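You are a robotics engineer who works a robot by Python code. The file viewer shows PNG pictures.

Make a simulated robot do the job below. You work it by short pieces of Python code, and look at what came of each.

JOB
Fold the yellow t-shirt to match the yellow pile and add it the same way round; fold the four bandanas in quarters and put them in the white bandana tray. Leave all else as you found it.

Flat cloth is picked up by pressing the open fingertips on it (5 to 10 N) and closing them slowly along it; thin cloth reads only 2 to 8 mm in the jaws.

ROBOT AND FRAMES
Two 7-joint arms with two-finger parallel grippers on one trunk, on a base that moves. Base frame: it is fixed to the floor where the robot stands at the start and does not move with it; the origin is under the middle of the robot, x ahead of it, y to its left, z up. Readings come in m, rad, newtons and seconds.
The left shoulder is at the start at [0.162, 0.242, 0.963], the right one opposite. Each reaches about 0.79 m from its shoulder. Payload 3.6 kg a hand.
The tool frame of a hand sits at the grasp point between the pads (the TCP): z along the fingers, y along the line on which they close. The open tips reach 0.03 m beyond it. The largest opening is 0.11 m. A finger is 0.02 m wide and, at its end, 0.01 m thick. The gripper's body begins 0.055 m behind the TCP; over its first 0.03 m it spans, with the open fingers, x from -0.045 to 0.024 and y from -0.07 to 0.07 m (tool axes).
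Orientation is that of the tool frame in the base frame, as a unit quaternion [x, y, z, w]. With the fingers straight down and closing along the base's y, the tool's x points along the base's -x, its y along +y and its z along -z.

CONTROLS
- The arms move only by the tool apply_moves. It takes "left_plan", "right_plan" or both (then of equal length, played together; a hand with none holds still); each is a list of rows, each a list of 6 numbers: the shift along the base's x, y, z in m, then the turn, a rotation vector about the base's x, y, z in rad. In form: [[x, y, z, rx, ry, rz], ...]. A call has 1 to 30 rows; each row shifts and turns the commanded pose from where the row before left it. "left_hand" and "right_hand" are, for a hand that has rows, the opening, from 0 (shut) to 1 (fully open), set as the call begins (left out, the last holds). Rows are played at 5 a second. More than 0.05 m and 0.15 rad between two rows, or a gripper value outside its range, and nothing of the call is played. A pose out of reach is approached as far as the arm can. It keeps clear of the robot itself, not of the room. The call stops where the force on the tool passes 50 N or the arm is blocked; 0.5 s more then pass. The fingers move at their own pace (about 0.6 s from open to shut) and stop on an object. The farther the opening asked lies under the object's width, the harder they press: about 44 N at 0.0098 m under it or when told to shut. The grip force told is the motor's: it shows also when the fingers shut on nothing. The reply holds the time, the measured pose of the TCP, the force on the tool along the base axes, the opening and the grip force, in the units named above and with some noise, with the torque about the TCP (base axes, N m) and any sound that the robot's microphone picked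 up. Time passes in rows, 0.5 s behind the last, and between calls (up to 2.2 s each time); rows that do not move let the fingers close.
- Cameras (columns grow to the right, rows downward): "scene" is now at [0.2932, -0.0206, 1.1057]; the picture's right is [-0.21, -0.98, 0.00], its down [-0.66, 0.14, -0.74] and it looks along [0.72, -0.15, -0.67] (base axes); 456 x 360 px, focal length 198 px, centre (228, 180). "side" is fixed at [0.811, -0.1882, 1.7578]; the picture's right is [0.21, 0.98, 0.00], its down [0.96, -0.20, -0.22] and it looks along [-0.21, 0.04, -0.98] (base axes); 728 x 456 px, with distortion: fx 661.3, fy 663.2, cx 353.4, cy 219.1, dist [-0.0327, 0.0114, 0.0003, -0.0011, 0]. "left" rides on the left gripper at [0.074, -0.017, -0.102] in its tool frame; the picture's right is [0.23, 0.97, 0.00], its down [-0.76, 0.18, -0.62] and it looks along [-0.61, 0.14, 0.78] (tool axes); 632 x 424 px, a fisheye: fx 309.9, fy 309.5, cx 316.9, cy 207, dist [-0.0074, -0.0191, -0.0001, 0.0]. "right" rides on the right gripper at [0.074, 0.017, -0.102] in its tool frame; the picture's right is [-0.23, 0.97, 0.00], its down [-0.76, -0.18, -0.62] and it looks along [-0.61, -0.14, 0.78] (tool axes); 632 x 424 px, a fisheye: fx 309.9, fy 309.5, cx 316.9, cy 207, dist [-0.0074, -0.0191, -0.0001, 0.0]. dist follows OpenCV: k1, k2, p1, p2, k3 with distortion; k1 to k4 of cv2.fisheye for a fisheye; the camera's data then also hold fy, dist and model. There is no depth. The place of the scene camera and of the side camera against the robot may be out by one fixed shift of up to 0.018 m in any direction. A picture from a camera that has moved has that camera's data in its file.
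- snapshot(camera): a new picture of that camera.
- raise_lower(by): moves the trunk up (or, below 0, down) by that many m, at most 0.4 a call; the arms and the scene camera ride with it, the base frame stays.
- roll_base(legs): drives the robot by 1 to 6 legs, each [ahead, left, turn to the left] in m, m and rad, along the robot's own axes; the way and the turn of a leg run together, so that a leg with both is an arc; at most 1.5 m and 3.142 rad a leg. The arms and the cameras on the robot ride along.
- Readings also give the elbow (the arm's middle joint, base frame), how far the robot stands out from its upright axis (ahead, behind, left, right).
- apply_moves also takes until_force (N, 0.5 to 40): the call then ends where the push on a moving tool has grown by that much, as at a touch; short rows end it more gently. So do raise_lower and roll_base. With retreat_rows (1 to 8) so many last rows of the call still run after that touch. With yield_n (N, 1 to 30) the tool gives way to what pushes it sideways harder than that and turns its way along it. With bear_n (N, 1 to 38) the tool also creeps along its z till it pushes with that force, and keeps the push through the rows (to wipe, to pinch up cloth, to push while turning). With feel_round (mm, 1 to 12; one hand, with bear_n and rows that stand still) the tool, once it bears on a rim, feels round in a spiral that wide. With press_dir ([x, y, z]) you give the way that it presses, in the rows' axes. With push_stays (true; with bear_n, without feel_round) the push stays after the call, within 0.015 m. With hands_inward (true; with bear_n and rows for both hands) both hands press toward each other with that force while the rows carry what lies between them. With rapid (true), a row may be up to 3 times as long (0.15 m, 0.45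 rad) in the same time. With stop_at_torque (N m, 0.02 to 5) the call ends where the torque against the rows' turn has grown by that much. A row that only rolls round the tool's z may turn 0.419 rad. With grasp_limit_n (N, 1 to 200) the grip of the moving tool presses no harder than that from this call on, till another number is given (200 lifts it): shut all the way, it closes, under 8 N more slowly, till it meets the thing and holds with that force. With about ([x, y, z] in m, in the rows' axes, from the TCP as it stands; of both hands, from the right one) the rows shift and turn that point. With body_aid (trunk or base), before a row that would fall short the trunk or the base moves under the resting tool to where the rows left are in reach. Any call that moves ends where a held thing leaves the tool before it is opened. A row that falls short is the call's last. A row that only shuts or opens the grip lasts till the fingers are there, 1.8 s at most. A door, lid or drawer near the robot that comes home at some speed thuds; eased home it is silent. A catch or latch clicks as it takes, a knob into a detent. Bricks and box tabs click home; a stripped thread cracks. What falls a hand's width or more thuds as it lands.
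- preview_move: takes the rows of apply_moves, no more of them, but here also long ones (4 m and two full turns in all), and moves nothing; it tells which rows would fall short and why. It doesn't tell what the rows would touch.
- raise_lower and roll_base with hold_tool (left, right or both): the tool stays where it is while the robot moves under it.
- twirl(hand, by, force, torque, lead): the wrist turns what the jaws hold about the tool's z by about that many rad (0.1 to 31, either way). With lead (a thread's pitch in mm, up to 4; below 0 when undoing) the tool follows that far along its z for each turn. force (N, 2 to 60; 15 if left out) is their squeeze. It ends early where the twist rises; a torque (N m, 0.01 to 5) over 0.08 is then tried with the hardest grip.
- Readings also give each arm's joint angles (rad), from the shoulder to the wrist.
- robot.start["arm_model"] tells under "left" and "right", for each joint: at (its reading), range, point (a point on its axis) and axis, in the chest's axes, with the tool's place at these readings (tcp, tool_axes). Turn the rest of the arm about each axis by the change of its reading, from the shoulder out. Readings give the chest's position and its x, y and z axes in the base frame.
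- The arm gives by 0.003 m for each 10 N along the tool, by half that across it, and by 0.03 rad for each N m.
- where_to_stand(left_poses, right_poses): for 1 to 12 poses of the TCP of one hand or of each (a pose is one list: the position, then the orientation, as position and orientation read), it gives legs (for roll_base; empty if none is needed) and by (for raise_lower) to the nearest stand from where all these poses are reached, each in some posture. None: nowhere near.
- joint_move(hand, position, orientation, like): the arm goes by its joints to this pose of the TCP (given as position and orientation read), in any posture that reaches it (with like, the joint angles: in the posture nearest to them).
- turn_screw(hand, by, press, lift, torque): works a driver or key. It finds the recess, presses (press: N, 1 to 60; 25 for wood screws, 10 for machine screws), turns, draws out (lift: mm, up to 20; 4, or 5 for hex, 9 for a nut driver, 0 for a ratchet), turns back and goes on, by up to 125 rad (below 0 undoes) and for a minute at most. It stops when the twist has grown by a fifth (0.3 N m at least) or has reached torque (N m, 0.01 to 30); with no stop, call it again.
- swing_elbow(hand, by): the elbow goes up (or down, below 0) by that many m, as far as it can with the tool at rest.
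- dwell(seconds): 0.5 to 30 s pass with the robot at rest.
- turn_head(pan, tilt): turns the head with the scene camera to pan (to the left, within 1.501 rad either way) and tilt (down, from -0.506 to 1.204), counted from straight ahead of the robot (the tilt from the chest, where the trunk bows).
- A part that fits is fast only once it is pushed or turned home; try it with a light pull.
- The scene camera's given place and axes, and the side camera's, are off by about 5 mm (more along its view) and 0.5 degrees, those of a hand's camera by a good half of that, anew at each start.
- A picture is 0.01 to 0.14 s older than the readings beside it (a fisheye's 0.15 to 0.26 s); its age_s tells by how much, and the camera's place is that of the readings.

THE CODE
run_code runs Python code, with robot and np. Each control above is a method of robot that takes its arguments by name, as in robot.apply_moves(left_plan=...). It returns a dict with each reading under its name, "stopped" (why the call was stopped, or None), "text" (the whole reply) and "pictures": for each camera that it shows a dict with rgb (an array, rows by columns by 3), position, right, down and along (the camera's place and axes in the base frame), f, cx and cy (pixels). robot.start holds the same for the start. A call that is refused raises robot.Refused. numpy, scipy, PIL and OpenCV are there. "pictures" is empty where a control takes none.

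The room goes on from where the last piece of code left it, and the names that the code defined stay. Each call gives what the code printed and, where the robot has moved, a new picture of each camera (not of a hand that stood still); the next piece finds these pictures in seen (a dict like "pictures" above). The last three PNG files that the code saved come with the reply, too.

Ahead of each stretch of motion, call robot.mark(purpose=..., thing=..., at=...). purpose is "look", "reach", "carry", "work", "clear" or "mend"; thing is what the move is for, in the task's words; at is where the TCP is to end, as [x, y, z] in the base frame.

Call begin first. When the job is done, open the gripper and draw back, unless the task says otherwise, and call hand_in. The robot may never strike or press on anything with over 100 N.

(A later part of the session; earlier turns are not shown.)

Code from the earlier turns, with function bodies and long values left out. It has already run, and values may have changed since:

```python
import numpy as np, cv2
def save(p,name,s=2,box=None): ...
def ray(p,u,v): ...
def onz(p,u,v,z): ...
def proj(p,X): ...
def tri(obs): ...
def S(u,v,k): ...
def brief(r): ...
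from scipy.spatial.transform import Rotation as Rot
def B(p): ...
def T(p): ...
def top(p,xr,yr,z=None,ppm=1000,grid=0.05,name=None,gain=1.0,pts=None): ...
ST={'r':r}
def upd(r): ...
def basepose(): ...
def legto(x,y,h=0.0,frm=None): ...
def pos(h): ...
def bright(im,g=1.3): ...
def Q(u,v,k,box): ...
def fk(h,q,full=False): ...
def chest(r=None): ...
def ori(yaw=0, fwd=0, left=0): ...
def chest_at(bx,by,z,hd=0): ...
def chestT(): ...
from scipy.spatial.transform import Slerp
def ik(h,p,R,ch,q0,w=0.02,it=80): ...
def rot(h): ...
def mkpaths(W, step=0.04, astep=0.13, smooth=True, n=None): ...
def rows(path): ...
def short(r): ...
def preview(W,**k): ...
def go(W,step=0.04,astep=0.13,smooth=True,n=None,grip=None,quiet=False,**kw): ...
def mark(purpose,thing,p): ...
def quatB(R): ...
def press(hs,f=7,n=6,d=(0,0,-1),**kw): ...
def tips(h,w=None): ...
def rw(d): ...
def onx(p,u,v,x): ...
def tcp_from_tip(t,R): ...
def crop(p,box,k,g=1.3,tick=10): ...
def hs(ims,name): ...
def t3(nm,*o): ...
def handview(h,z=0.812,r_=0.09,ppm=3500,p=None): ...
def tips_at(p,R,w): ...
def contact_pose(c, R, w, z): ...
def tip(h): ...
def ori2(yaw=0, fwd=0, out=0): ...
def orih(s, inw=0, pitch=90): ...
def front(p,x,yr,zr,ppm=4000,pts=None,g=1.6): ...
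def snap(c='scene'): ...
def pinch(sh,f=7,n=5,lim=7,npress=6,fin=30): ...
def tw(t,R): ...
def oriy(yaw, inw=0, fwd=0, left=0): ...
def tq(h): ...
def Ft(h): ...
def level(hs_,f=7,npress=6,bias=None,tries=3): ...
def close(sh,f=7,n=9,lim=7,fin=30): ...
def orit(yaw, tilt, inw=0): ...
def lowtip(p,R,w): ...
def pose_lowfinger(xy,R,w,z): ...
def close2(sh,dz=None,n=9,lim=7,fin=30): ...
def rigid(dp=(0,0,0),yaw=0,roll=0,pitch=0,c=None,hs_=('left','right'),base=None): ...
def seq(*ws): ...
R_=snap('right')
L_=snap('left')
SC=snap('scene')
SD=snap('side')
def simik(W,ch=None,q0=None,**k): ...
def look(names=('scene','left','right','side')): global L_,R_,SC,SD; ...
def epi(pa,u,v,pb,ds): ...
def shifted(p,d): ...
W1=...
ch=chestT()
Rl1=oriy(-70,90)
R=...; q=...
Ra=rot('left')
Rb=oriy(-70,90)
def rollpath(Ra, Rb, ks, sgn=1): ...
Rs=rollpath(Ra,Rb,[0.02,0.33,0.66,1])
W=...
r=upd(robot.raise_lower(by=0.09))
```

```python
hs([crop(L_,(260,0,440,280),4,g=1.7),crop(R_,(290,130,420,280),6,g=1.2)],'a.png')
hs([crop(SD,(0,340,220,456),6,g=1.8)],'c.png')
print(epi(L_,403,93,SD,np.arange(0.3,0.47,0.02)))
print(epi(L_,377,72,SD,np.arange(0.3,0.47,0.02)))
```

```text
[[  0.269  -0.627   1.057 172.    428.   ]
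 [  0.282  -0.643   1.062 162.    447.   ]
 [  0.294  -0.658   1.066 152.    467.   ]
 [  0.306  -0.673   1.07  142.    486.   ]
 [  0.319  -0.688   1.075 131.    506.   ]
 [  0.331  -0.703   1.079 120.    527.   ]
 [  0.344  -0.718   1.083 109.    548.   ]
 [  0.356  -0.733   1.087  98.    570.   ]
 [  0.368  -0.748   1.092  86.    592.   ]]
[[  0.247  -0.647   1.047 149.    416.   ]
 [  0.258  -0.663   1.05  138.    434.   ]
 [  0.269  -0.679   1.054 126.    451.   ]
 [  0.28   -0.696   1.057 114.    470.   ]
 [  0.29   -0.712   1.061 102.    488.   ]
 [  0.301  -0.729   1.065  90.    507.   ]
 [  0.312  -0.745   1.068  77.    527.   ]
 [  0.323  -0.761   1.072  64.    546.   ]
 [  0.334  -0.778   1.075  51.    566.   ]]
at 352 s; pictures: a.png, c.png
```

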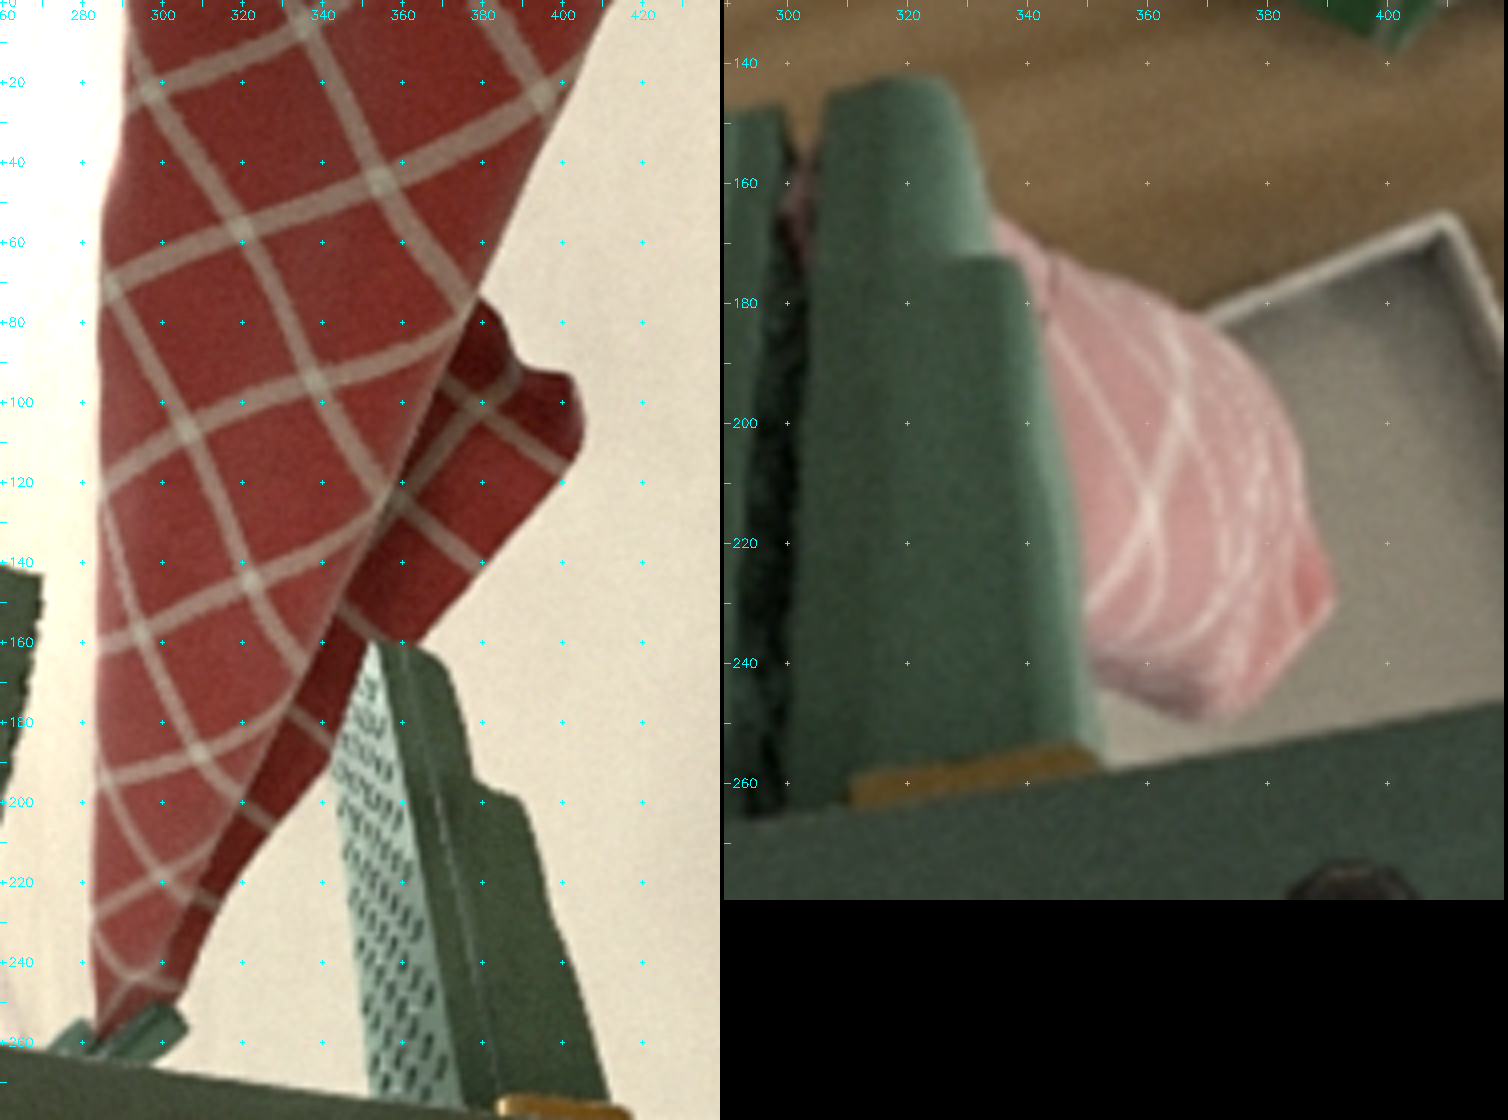

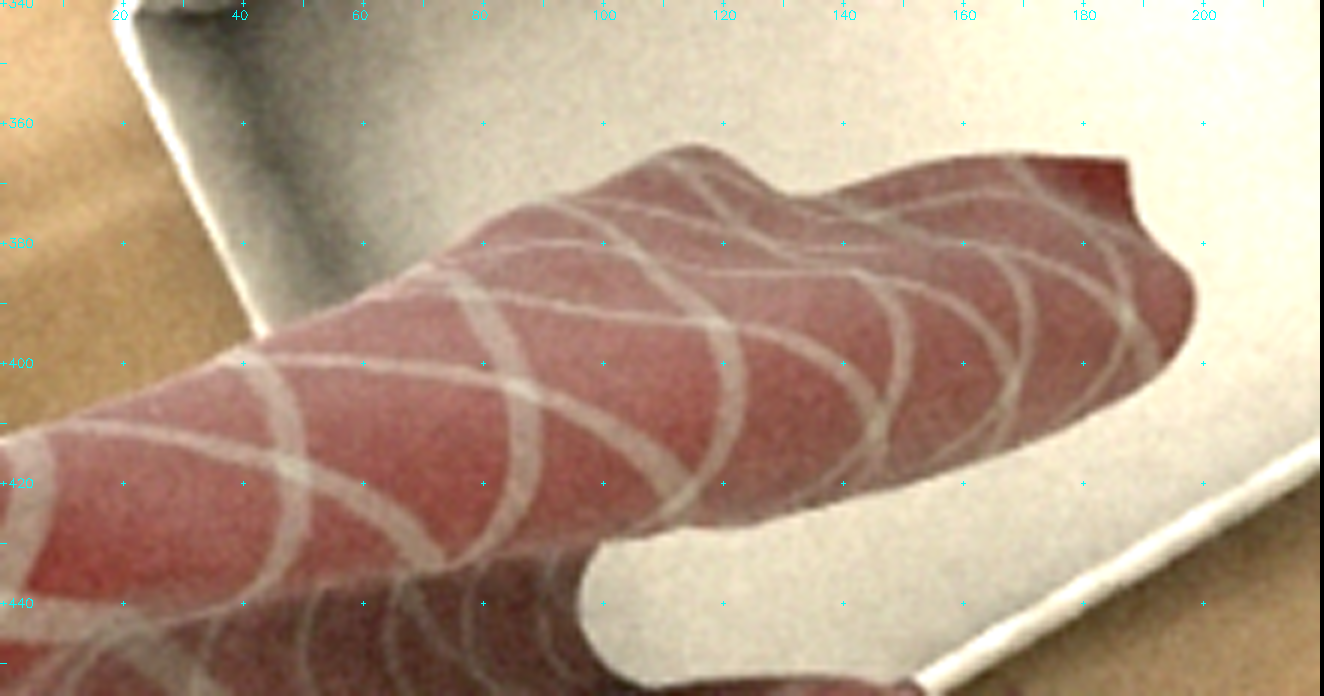

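```python
t3('a',(R_,391,229),(SC,247,192))
t3('b',(R_,375,250),(SC,237,203))
print(epi(R_,391,229,SC,np.arange(0.3,0.56,0.03)))
print(epi(R_,375,250,SC,np.arange(0.3,0.56,0.03)))
print(epi(R_,378,190,SC,np.arange(0.3,0.56,0.03)))
t3('C',(SD,187,366),(SC,216,204))
print(tip('right'),T(R_['position']))
ch=chestT(); q=np.array(ST['r']['right_joint angles'])
for yaw in (190,210,230,250,270,285,300):
    R=oriy(yaw,-45); q,e,el=ik('right',tcp_from_tip((0.20,-0.66,1.32),R),R,ch,q); print(yaw,q.round(2),round(e,4),el.round(2))
```

```text
a [ 0.1805 -0.7266  1.0249] [0.0022, 0.0022]
b [ 0.1575 -0.6963  1.0019] [0.0007, 0.0007]
[[  0.188  -0.718   1.174 248.    151.   ]
 [  0.187  -0.72    1.144 249.    161.   ]
 [  0.185  -0.722   1.114 249.    169.   ]
 [  0.184  -0.724   1.084 249.    178.   ]
 [  0.182  -0.727   1.054 249.    185.   ]
 [  0.18   -0.729   1.024 249.    192.   ]
 [  0.179  -0.731   0.995 249.    199.   ]
 [  0.177  -0.733   0.965 249.    205.   ]
 [  0.176  -0.736   0.935 249.    210.   ]]
[[  0.174  -0.696   1.174 240.    155.   ]
 [  0.171  -0.696   1.144 239.    165.   ]
 [  0.169  -0.697   1.114 239.    174.   ]
 [  0.166  -0.697   1.084 238.    183.   ]
 [  0.163  -0.697   1.055 238.    190.   ]
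 [  0.16   -0.697   1.025 238.    198.   ]
 [  0.157  -0.697   0.995 237.    205.   ]
 [  0.154  -0.697   0.965 237.    211.   ]
 [  0.151  -0.697   0.935 237.    217.   ]]
[[  0.228  -0.719   1.174 248.    140.   ]
 [  0.23   -0.721   1.145 248.    149.   ]
 [  0.233  -0.723   1.115 248.    157.   ]
 [  0.235  -0.726   1.085 248.    164.   ]
 [  0.237  -0.728   1.055 248.    171.   ]
 [  0.24   -0.73    1.025 248.    177.   ]
 [  0.242  -0.733   0.996 248.    182.   ]
 [  0.244  -0.735   0.966 248.    188.   ]
 [  0.247  -0.737   0.936 248.    193.   ]]
C [ 0.206  -0.6234  0.9214] [0.0052, 0.0052]
[ 0.2401 -0.6798  1.3238] [ 0.2038 -0.695   1.4725]
190 [ 1.89  0.26 -1.43  1.83  1.73 -1.92 -1.13] 0.0001 [ 0.03 -0.97  1.43]
210 [ 1.73  0.38 -1.26  1.89  1.66 -1.73 -1.63] 0.0 [ 0.03 -1.01  1.38]
230 [ 1.6   0.45 -1.12  1.83  1.76 -1.57 -2.17] 0.0 [ 0.03 -1.03  1.35]
250 [ 1.52  0.43 -1.01  1.67  2.   -1.57 -2.69] 0.0 [ 0.03 -1.03  1.33]
270 [ 1.4   0.26 -0.74  1.42  2.23 -1.95 -2.98] 0.0001 [ 0.04 -0.98  1.3 ]
285 [ 1.36  0.03 -0.45  1.17  2.4  -2.47 -2.98] 0.0 [ 0.05 -0.92  1.29]
300 [ 1.47 -0.06 -0.4   0.87  2.7  -2.84 -2.98] 0.0027 [ 0.05 -0.89  1.32]
at 352 s; pictures: none, as the robot has not moved
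```

```python
mark('work','red bandana: present the next corner',(0.21,-0.69,1.345))
W={'right':[tw((0.225,-0.68,1.324),oriy(205,-44)),tw((0.205,-0.68,1.324),oriy(245,-44))]}
go(W,astep=0.12)
look()
hs([crop(L_,(230,0,440,280),4,g=1.7),crop(R_,(240,110,420,280),5,g=1.2)],'a.png')
hs([crop(SC,(190,60,290,230),6),crop(SD,(0,320,220,456),5,g=1.8)],'c.png')
```

```text
t=355.5 stop=None
  L p=[ 0.1299 -0.4914  1.0692] z=[ 0.34 -0.94  0.  ] y=[0.94 0.34 0.  ] F=[-0.5  0.5  0.5] w=0.0397 g=0.1
  R p=[ 0.196  -0.6986  1.3469] z=[ 0.29  0.63 -0.72] y=[ 0.91 -0.42 -0.  ] F=[-0.3  0.1 -0.4] w=0.0017 g=26.4
right joints allow a turn about the tool's z of: [6.283, -0.524]
at 358 s; pictures: scene, right, side, a.png, c.png
```

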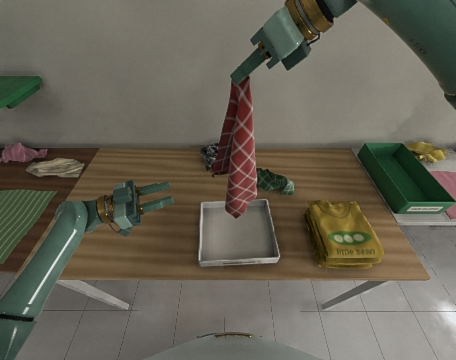

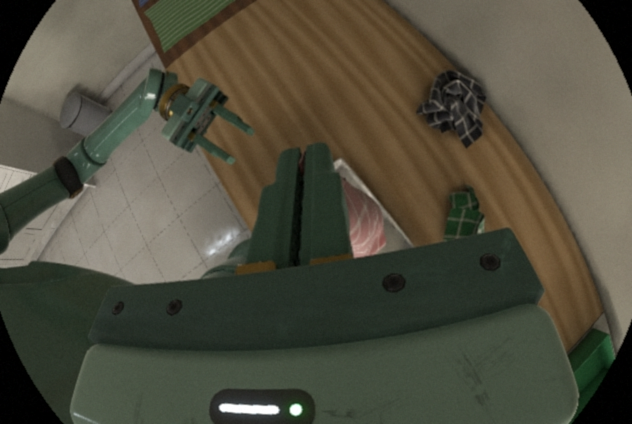

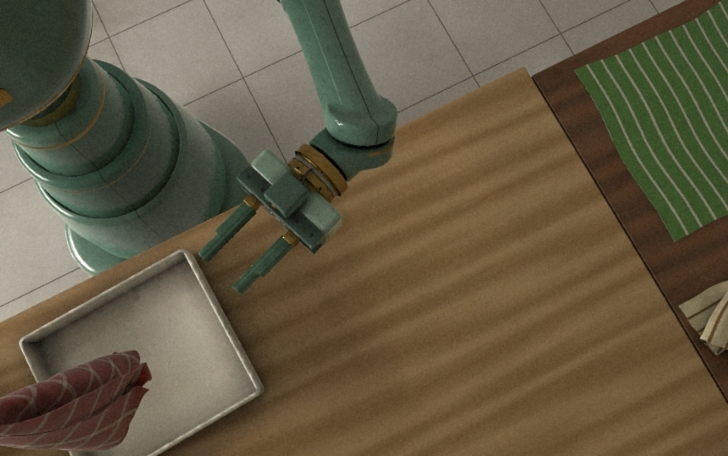

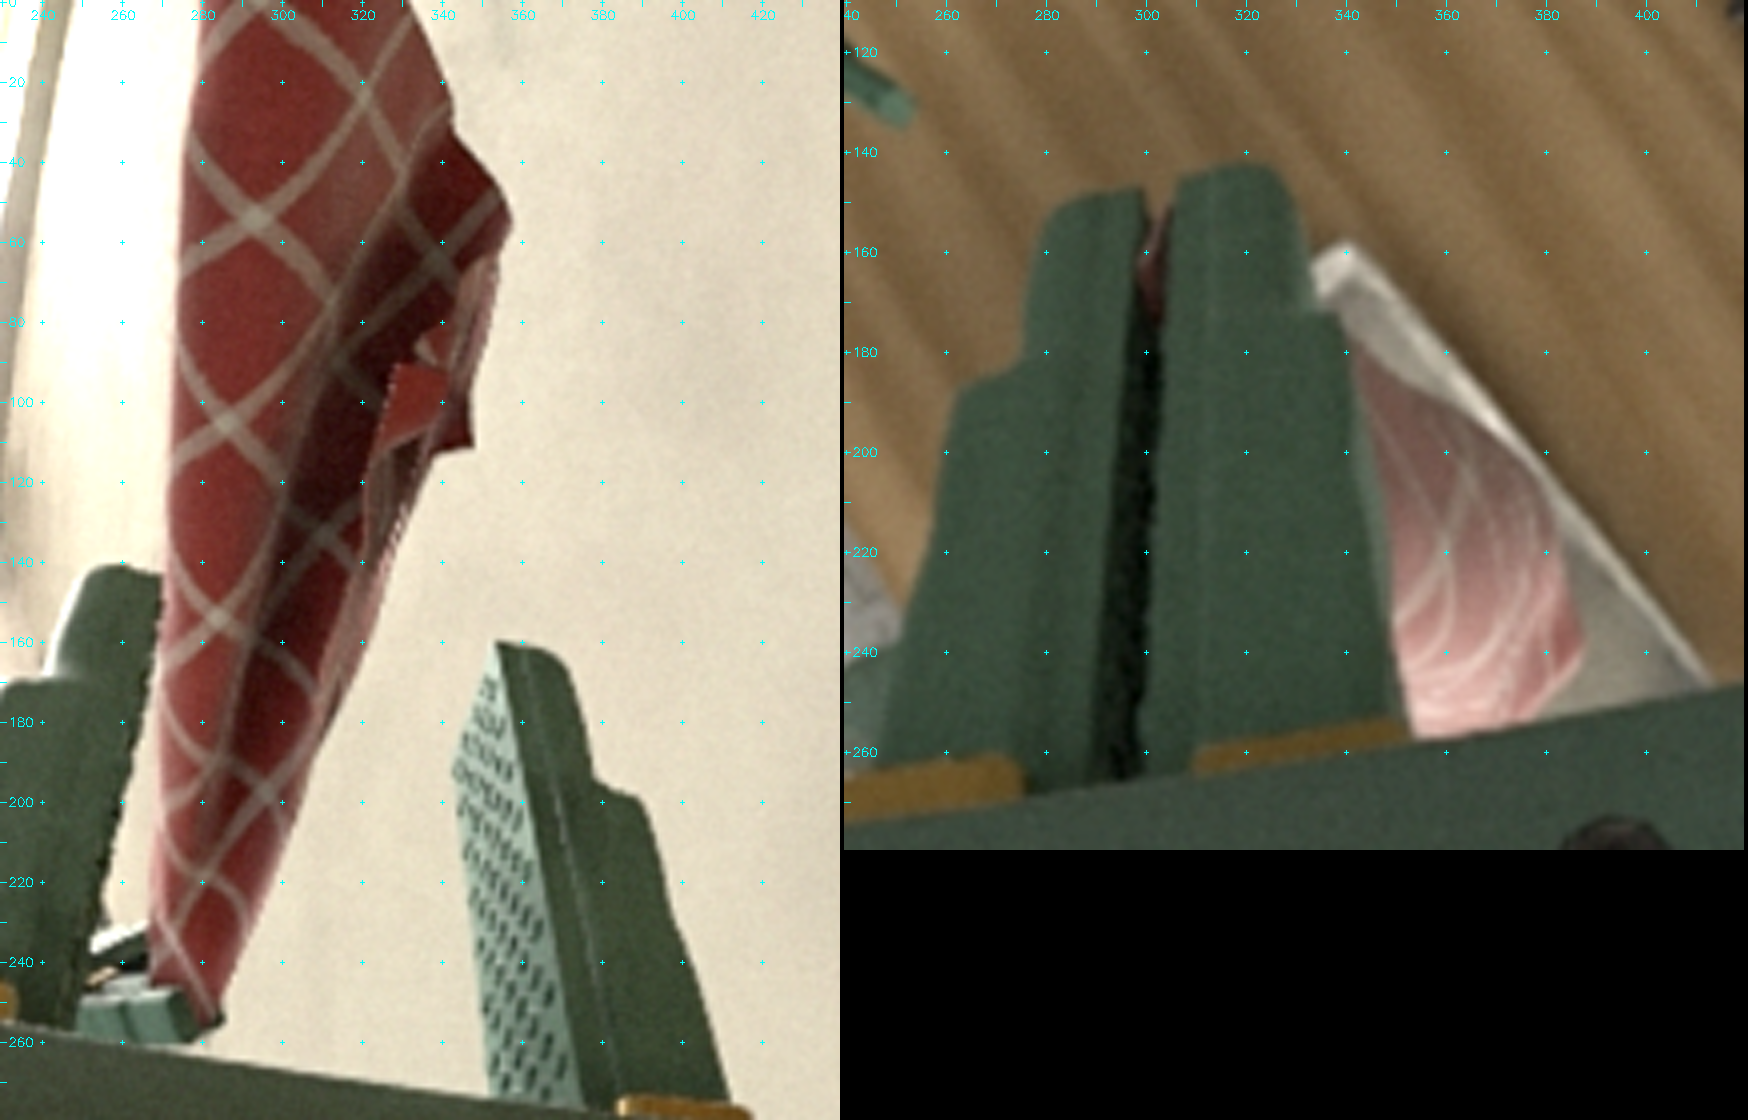

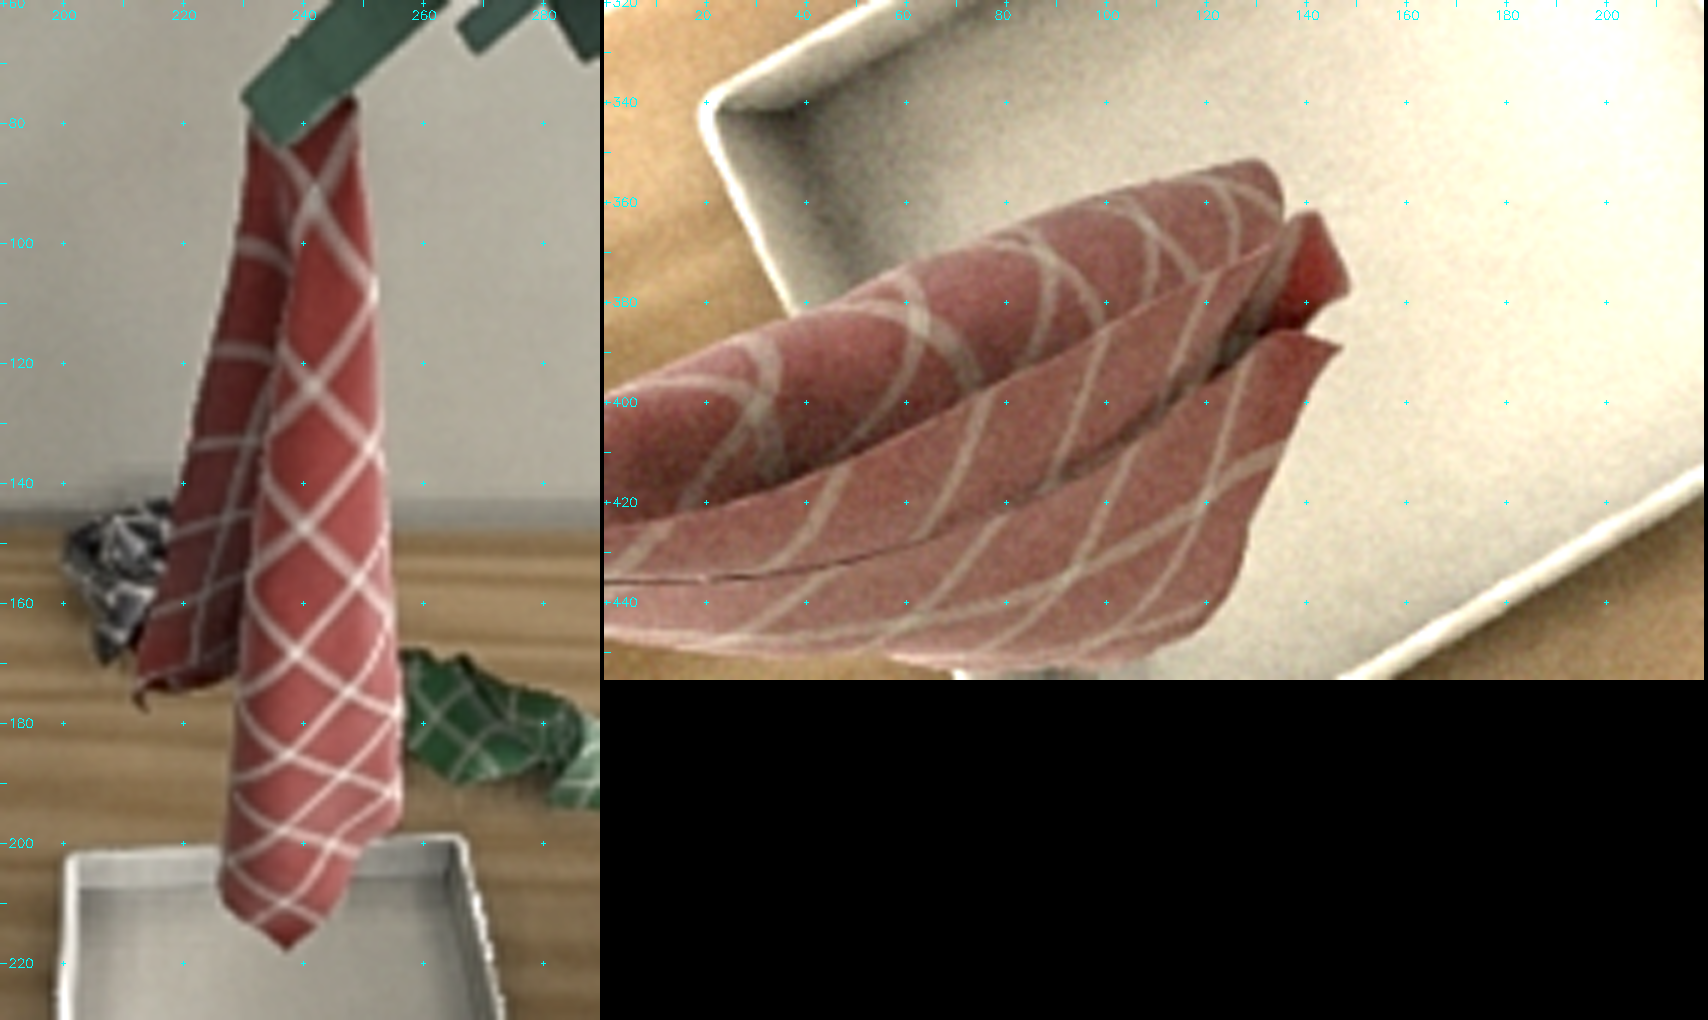

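```python
def SDc(p,du=0,dv=-9):  # side camera pixel correction near this height
    return (p[0]+du,p[1]+dv)
t3('D2 tip',(L_,348,111),(SD,*SDc((147,389))))
t3('D2 ear base',(L_,338,113),(SD,*SDc((133,385))))
t3('D2 bottom stripe',(L_,346,88),(SD,*SDc((135,410))))
t3('C1 tip',(L_,329,91),(SC,213.5,177.5))
t3('C1 tip',(L_,329,91),(SD,*SDc((141,362))))
t3('C1 ear',(L_,341,92),(SD,*SDc((149,378))))
t3('C1 ear b',(L_,323,112),(SC,212,172))
print(epi(L_,348,111,SD,np.arange(0.24,0.36,0.02)))
print(epi(L_,329,91,SD,np.arange(0.22,0.34,0.02)))
print(proj(SD,B(tips('left'))).round(0).tolist())
hs([crop(SD,(180,220,290,310),7,g=1.5),crop(L_,(300,40,380,150),8,g=2.2)],'c.png')
```

```text
D2 tip [ 0.2162 -0.6247  1.0819] [0.0004, 0.0004]
D2 ear base [ 0.2092 -0.6328  1.0882] [0.0019, 0.0019]
D2 bottom stripe [ 0.2252 -0.6492  1.0681] [0.0036, 0.0036]
C1 tip [ 0.1963 -0.6291  1.0679] [0.0012, 0.0012]
C1 tip [ 0.1894 -0.6228  1.0653] [0.0026, 0.0026]
C1 ear [ 0.2045 -0.6235  1.0647] [0.0009, 0.0009]
C1 ear b [ 0.1962 -0.6271  1.0884] [0.0029, 0.0029]
[[  0.199  -0.596   1.071 169.    351.   ]
 [  0.209  -0.613   1.077 156.    367.   ]
 [  0.218  -0.629   1.084 143.    384.   ]
 [  0.228  -0.645   1.09  130.    401.   ]
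 [  0.238  -0.662   1.097 116.    418.   ]
 [  0.247  -0.678   1.103 102.    436.   ]]
[[  0.176  -0.591   1.055 169.    330.   ]
 [  0.185  -0.608   1.06  156.    344.   ]
 [  0.193  -0.625   1.066 142.    359.   ]
 [  0.202  -0.642   1.071 128.    375.   ]
 [  0.21   -0.66    1.077 114.    390.   ]
 [  0.219  -0.677   1.082  99.    407.   ]
 [  0.227  -0.694   1.088  84.    423.   ]]
[[225.0, 278.0], [229.0, 281.0], [232.0, 285.0], [235.0, 287.0], [198.0, 252.0], [203.0, 255.0], [192.0, 246.0], [196.0, 249.0]]
at 358 s; pictures: c.png
```

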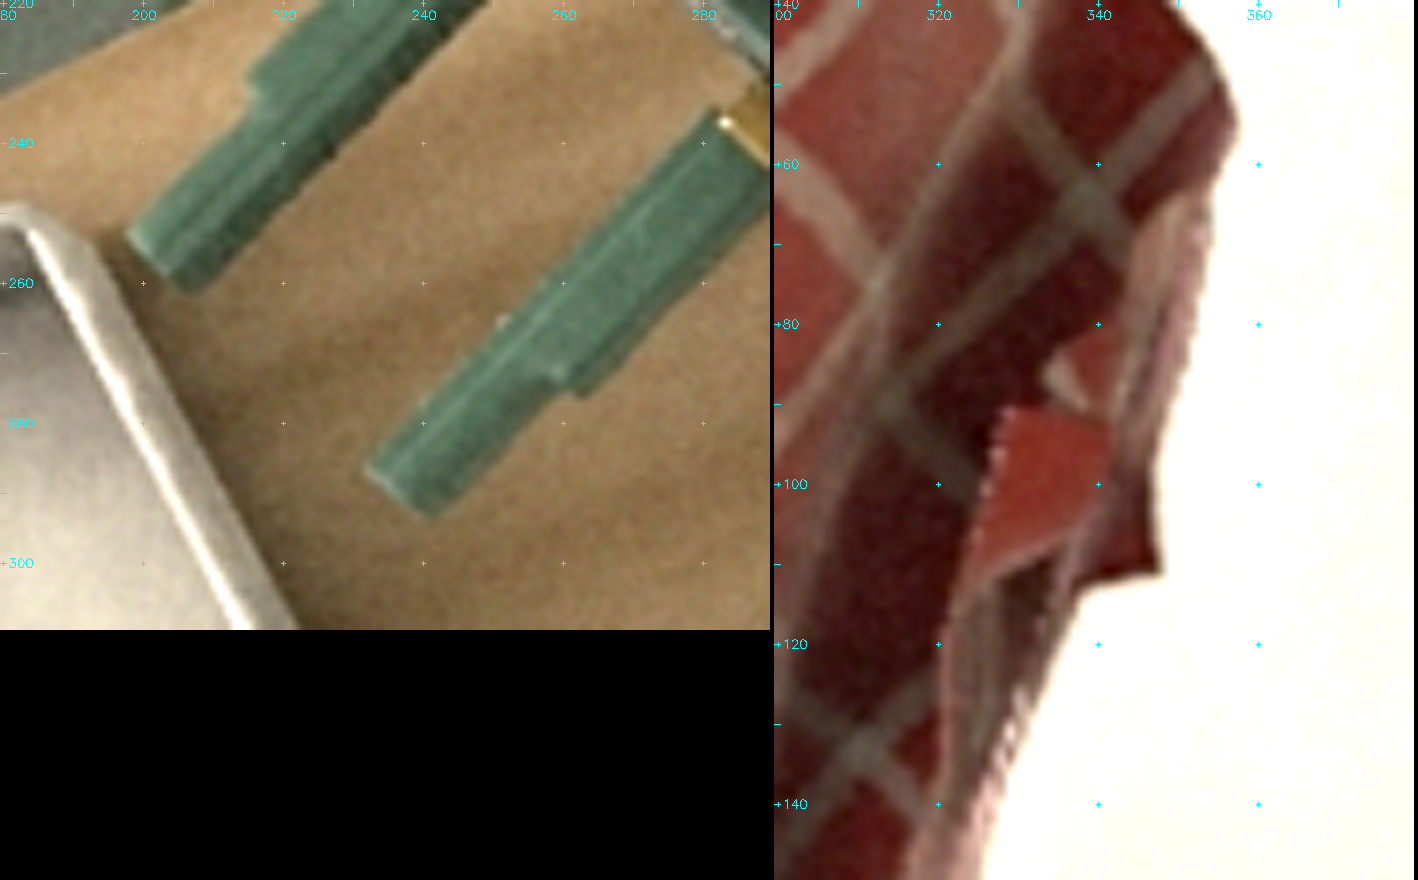

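```python
W={'right':[tw((0.20,-0.68,1.30),oriy(245,0))]}
simik(W); preview(W)
```

```text
right worst 0.0001 min [ 1.56  0.04 -1.49  1.02  2.   -2.29 -2.6 ] max [ 1.94  0.48 -1.03  1.7   2.64 -1.58 -2.41] low elbow [ 0.03 -1.04  1.34]
rows 6 every row is in reach
at 358 s; pictures: scene, side
```

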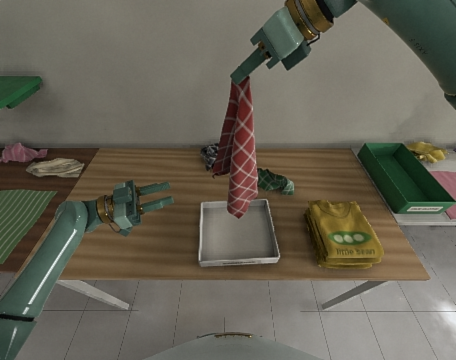

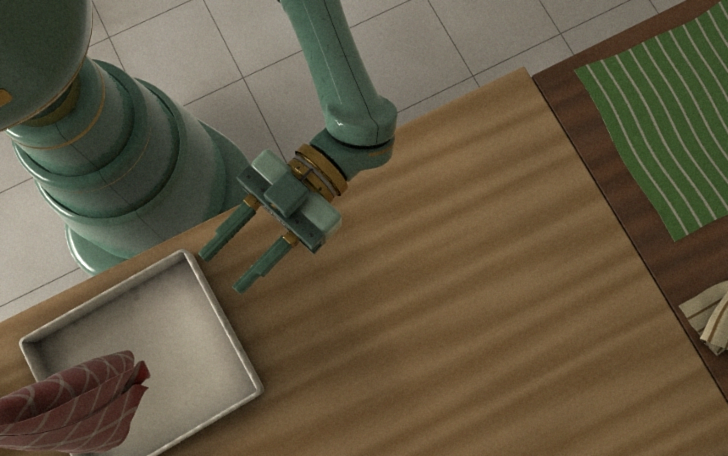

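```python
go(W,astep=0.11)
look()
hs([crop(L_,(230,0,440,280),4,g=1.7),crop(R_,(240,40,440,280),4,g=1.2)],'a.png')
hs([crop(SC,(190,60,290,230),6),crop(SD,(0,320,220,456),5,g=1.8)],'c.png')
```

```text
t=360.4 stop=None
  L p=[ 0.1298 -0.4918  1.0693] z=[ 0.34 -0.94  0.  ] y=[0.94 0.34 0.  ] F=[-0.7  0.5  0.6] w=0.0397 g=0.0
  R p=[ 0.2003 -0.6813  1.3309] z=[ 0.01  0.   -1.  ] y=[ 0.9  -0.43  0.01] F=[-0.1  0.1 -0.4] w=0.0017 g=26.6
right joints allow a turn about the tool's z of: [5.76, -1.047]
at 363 s; pictures: scene, right, side, a.png, c.png
```

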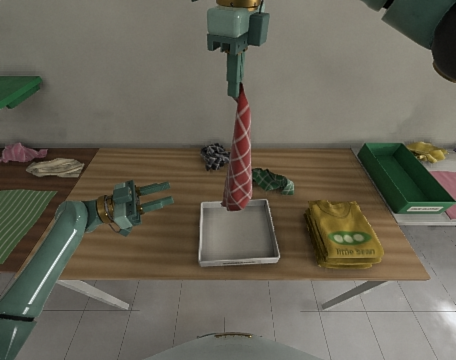

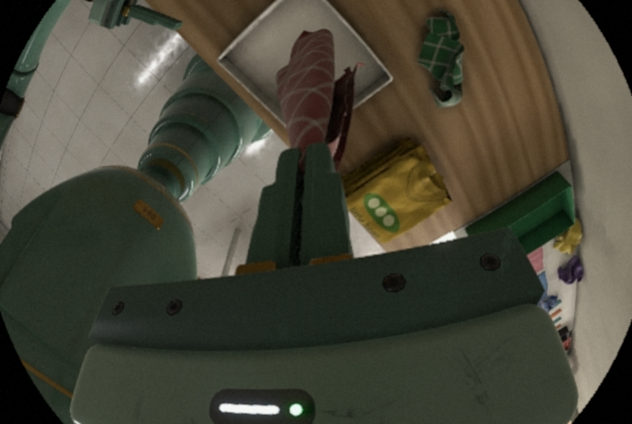

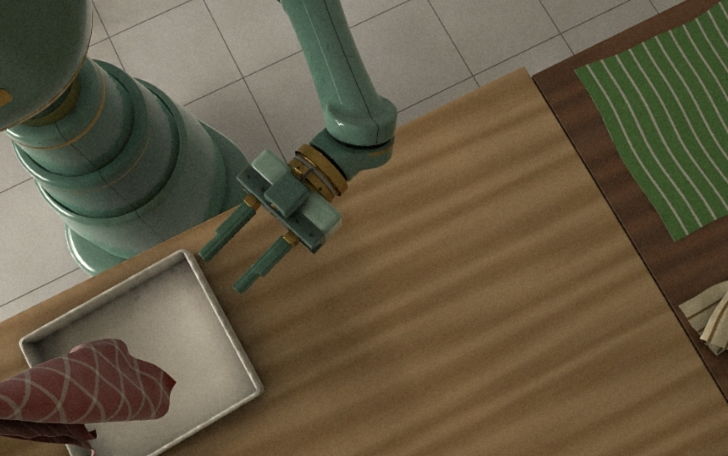

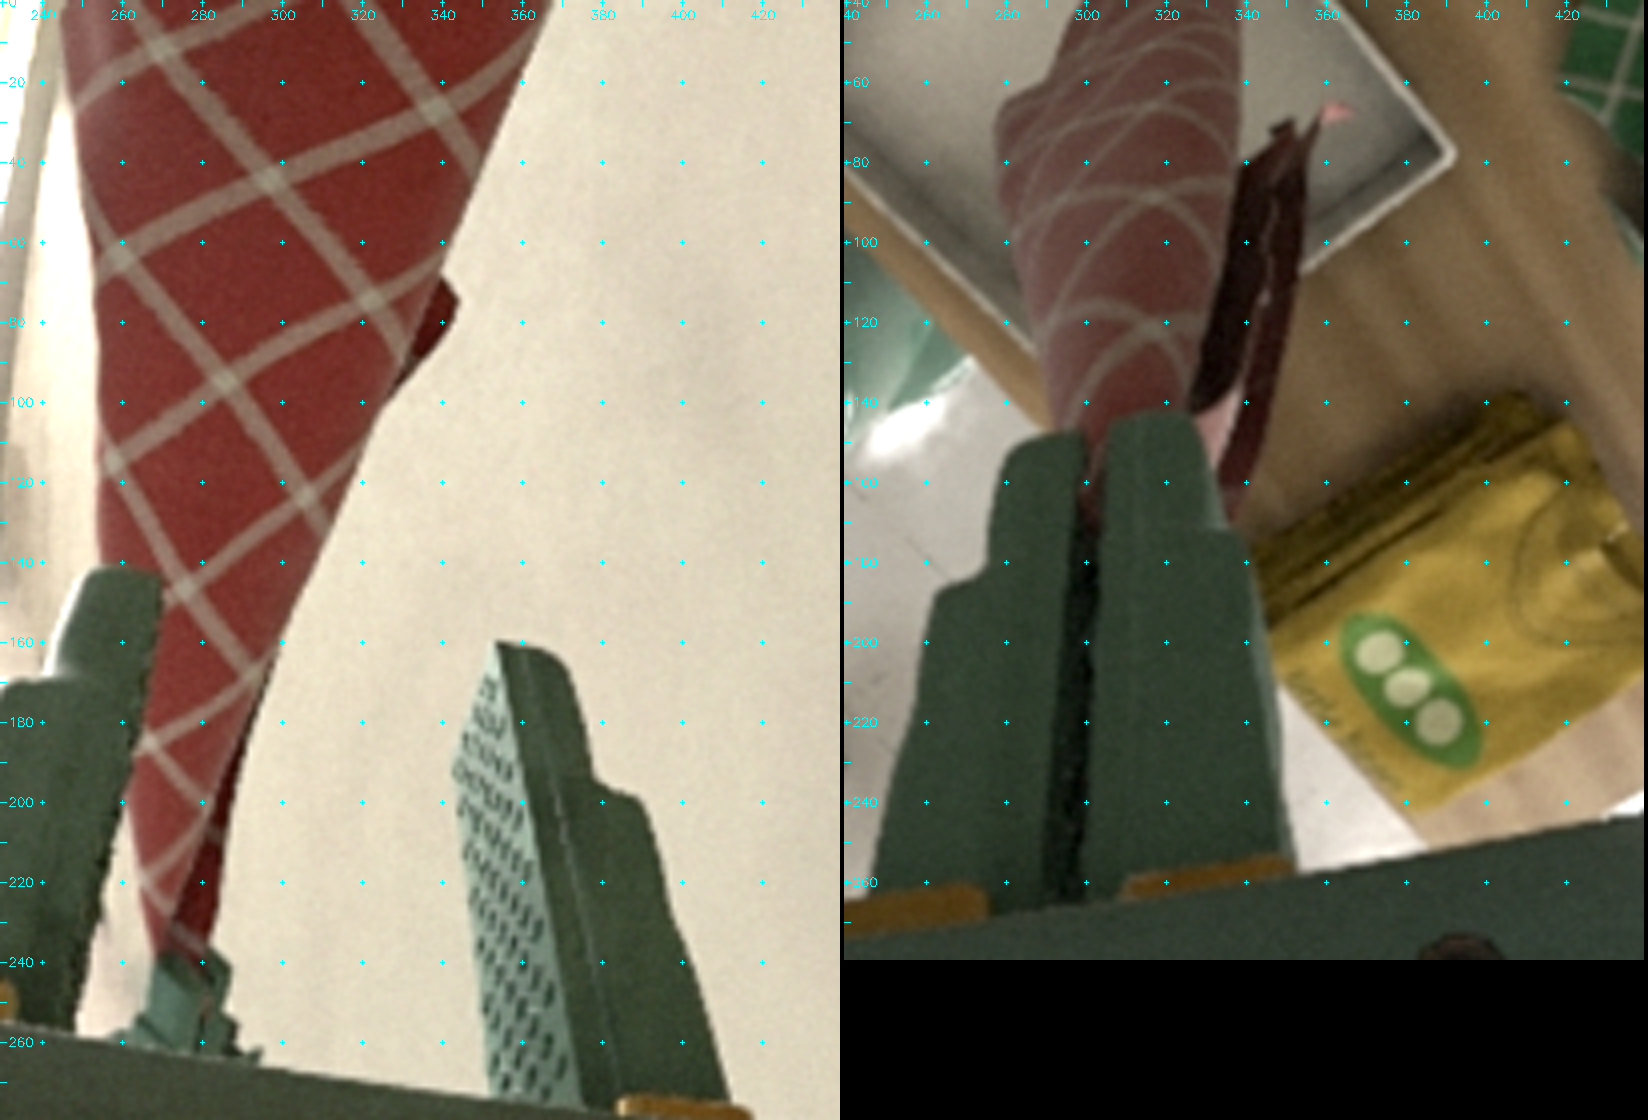

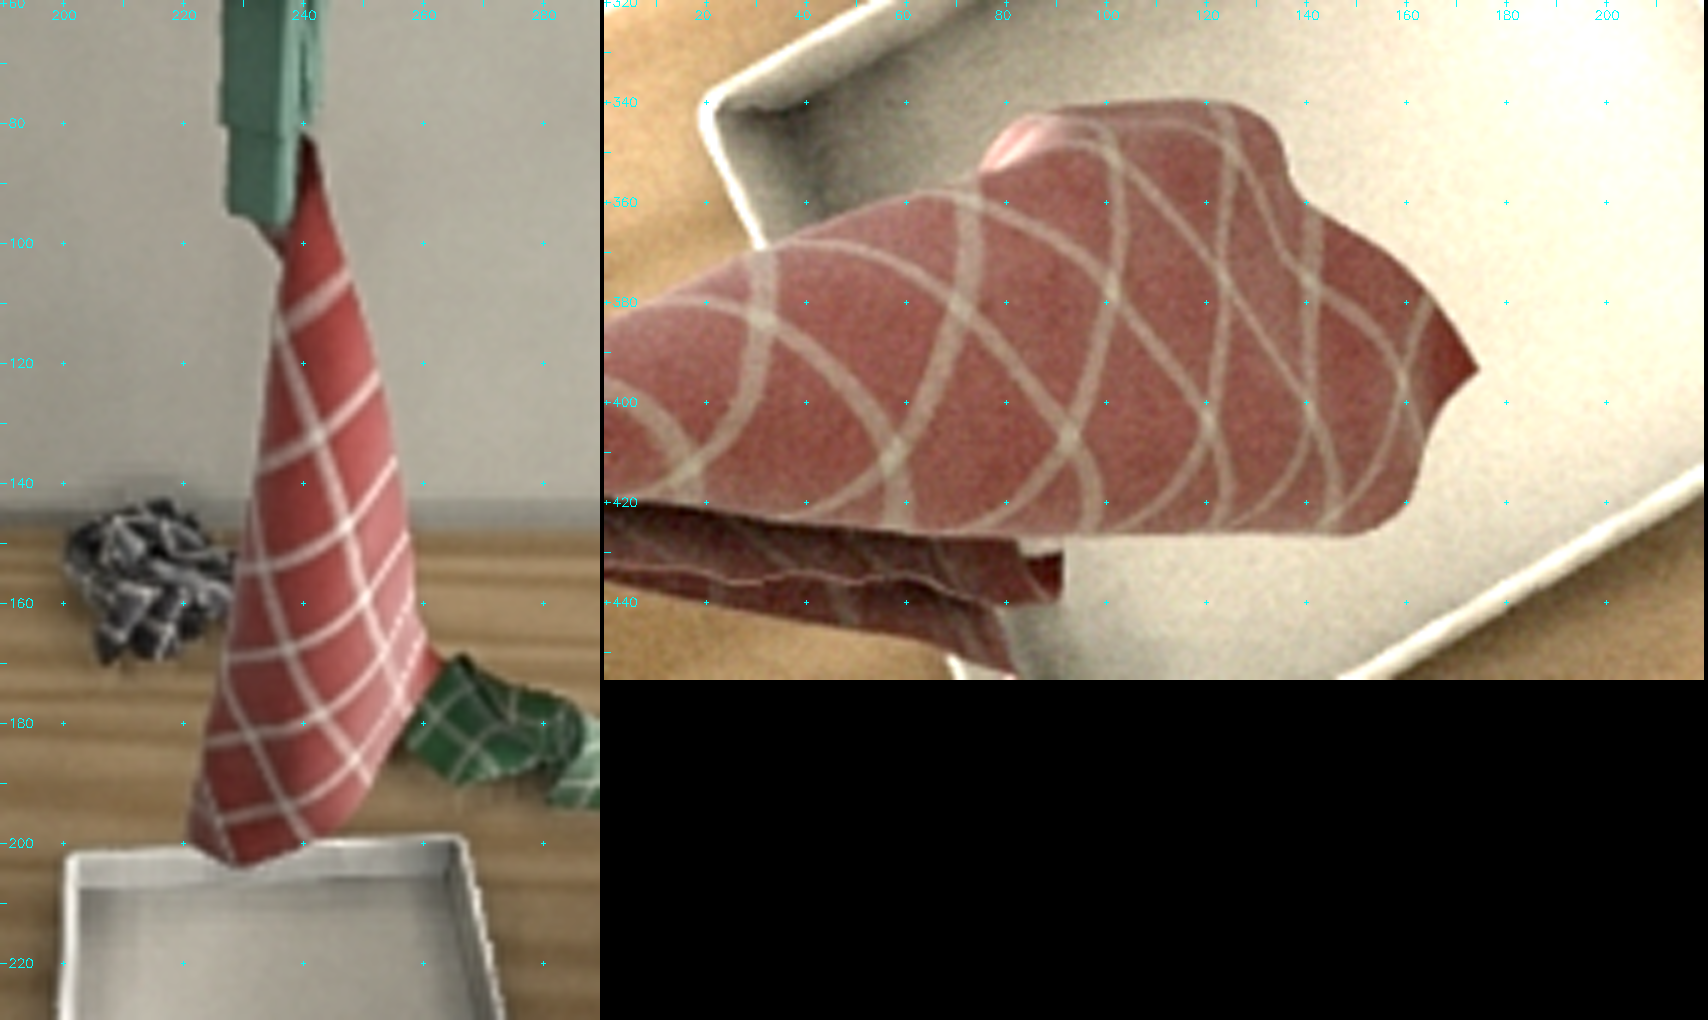

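```python
t3('D2',(R_,358,68),(SD,80-6,452-7)); t3('C1',(R_,348,70),(SD,91-6,436-7)); t3('flap back',(R_,337,170),(SC,263,170))
W={'right':[tw((0.14,-0.66,1.30),oriy(282,0))],'left':[tw((0.185,-0.555,1.04),oriy(-92,100))]}
simik(W); preview(W)
```

```text
D2 [ 0.2413 -0.7125  1.0839] [0.0001, 0.0001]
C1 [ 0.2261 -0.7242  1.0145] [0.0005, 0.0005]
flap back [ 0.1596 -0.7627  1.1456] [0.0113, 0.0113]
right worst 0.0 min [ 1.87  0.04 -1.47  1.03  2.62 -2.4  -2.72] max [ 1.93  0.07 -1.34  1.3   2.67 -2.29 -2.4 ] low elbow [ 0.04 -0.91  1.43]
left worst 0.0003 min [ 0.1   0.29 -0.32  0.74  2.41 -2.06 -1.18] max [ 0.63  0.51 -0.11  1.66  2.84 -1.29 -1.12] low elbow [-0.22 -0.29  1.07]
rows 5 every row is in reach
at 364 s; pictures: scene, side
```

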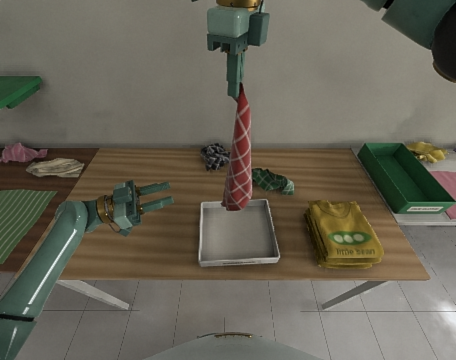

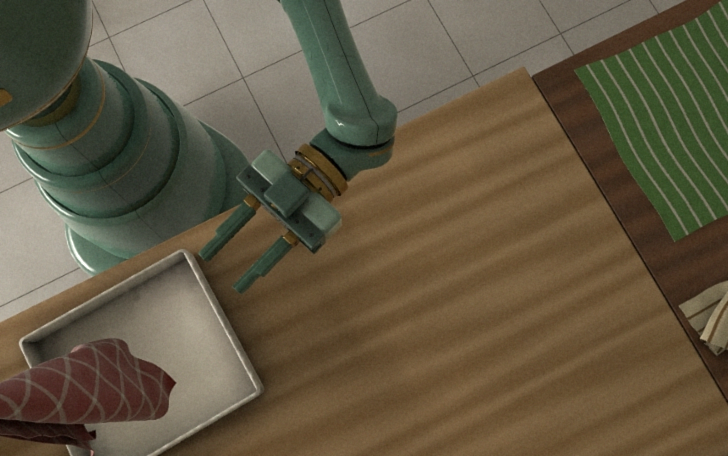

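```python
mark('reach','red bandana: second corner',(0.13,-0.61,1.05))
W={'right':[tw((0.085,-0.63,1.30),oriy(282,0))],'left':[tw((0.135,-0.545,1.05),oriy(-90,100))]}
simik(W); go(W,astep=0.09,grip={'left':0.02})
look()
hs([crop(L_,(230,0,440,280),4,g=1.9),crop(R_,(240,20,440,260),4,g=1.4)],'a.png')
hs([crop(SC,(180,60,290,250),5),crop(SD,(0,250,220,400),5,g=1.8)],'c.png')
```

```text
right worst 0.0 min [ 1.91  0.03 -1.47  1.03  2.62 -2.32 -2.58] max [ 1.93  0.07 -1.35  1.45  2.69 -2.29 -2.4 ] low elbow [ 0.03 -0.9   1.44]
left worst 0.0001 min [ 0.1   0.43 -0.31  1.18  2.41 -1.83 -1.16] max [ 0.38  0.51 -0.11  1.66  2.83 -1.29 -1.12] low elbow [-0.22 -0.29  1.07]
t=366.5 stop=None
  L p=[ 0.1349 -0.5152  1.0448] z=[ 0.   -0.99  0.17] y=[1. 0. 0.] F=[-0.7  0.5  1.1] w=0.02 g=0.1
  R p=[ 0.0851 -0.6295  1.3292] z=[ 0.   -0.01 -1.  ] y=[0.98 0.21 0.  ] F=[-0.3  0.2 -0.3] w=0.0017 g=27.0
left joints allow a turn about the tool's z of: [2.618, -4.189]
right joints allow a turn about the tool's z of: [6.109, -0.698]
at 369 s; pictures: scene, right, left, side, a.png, c.png
```

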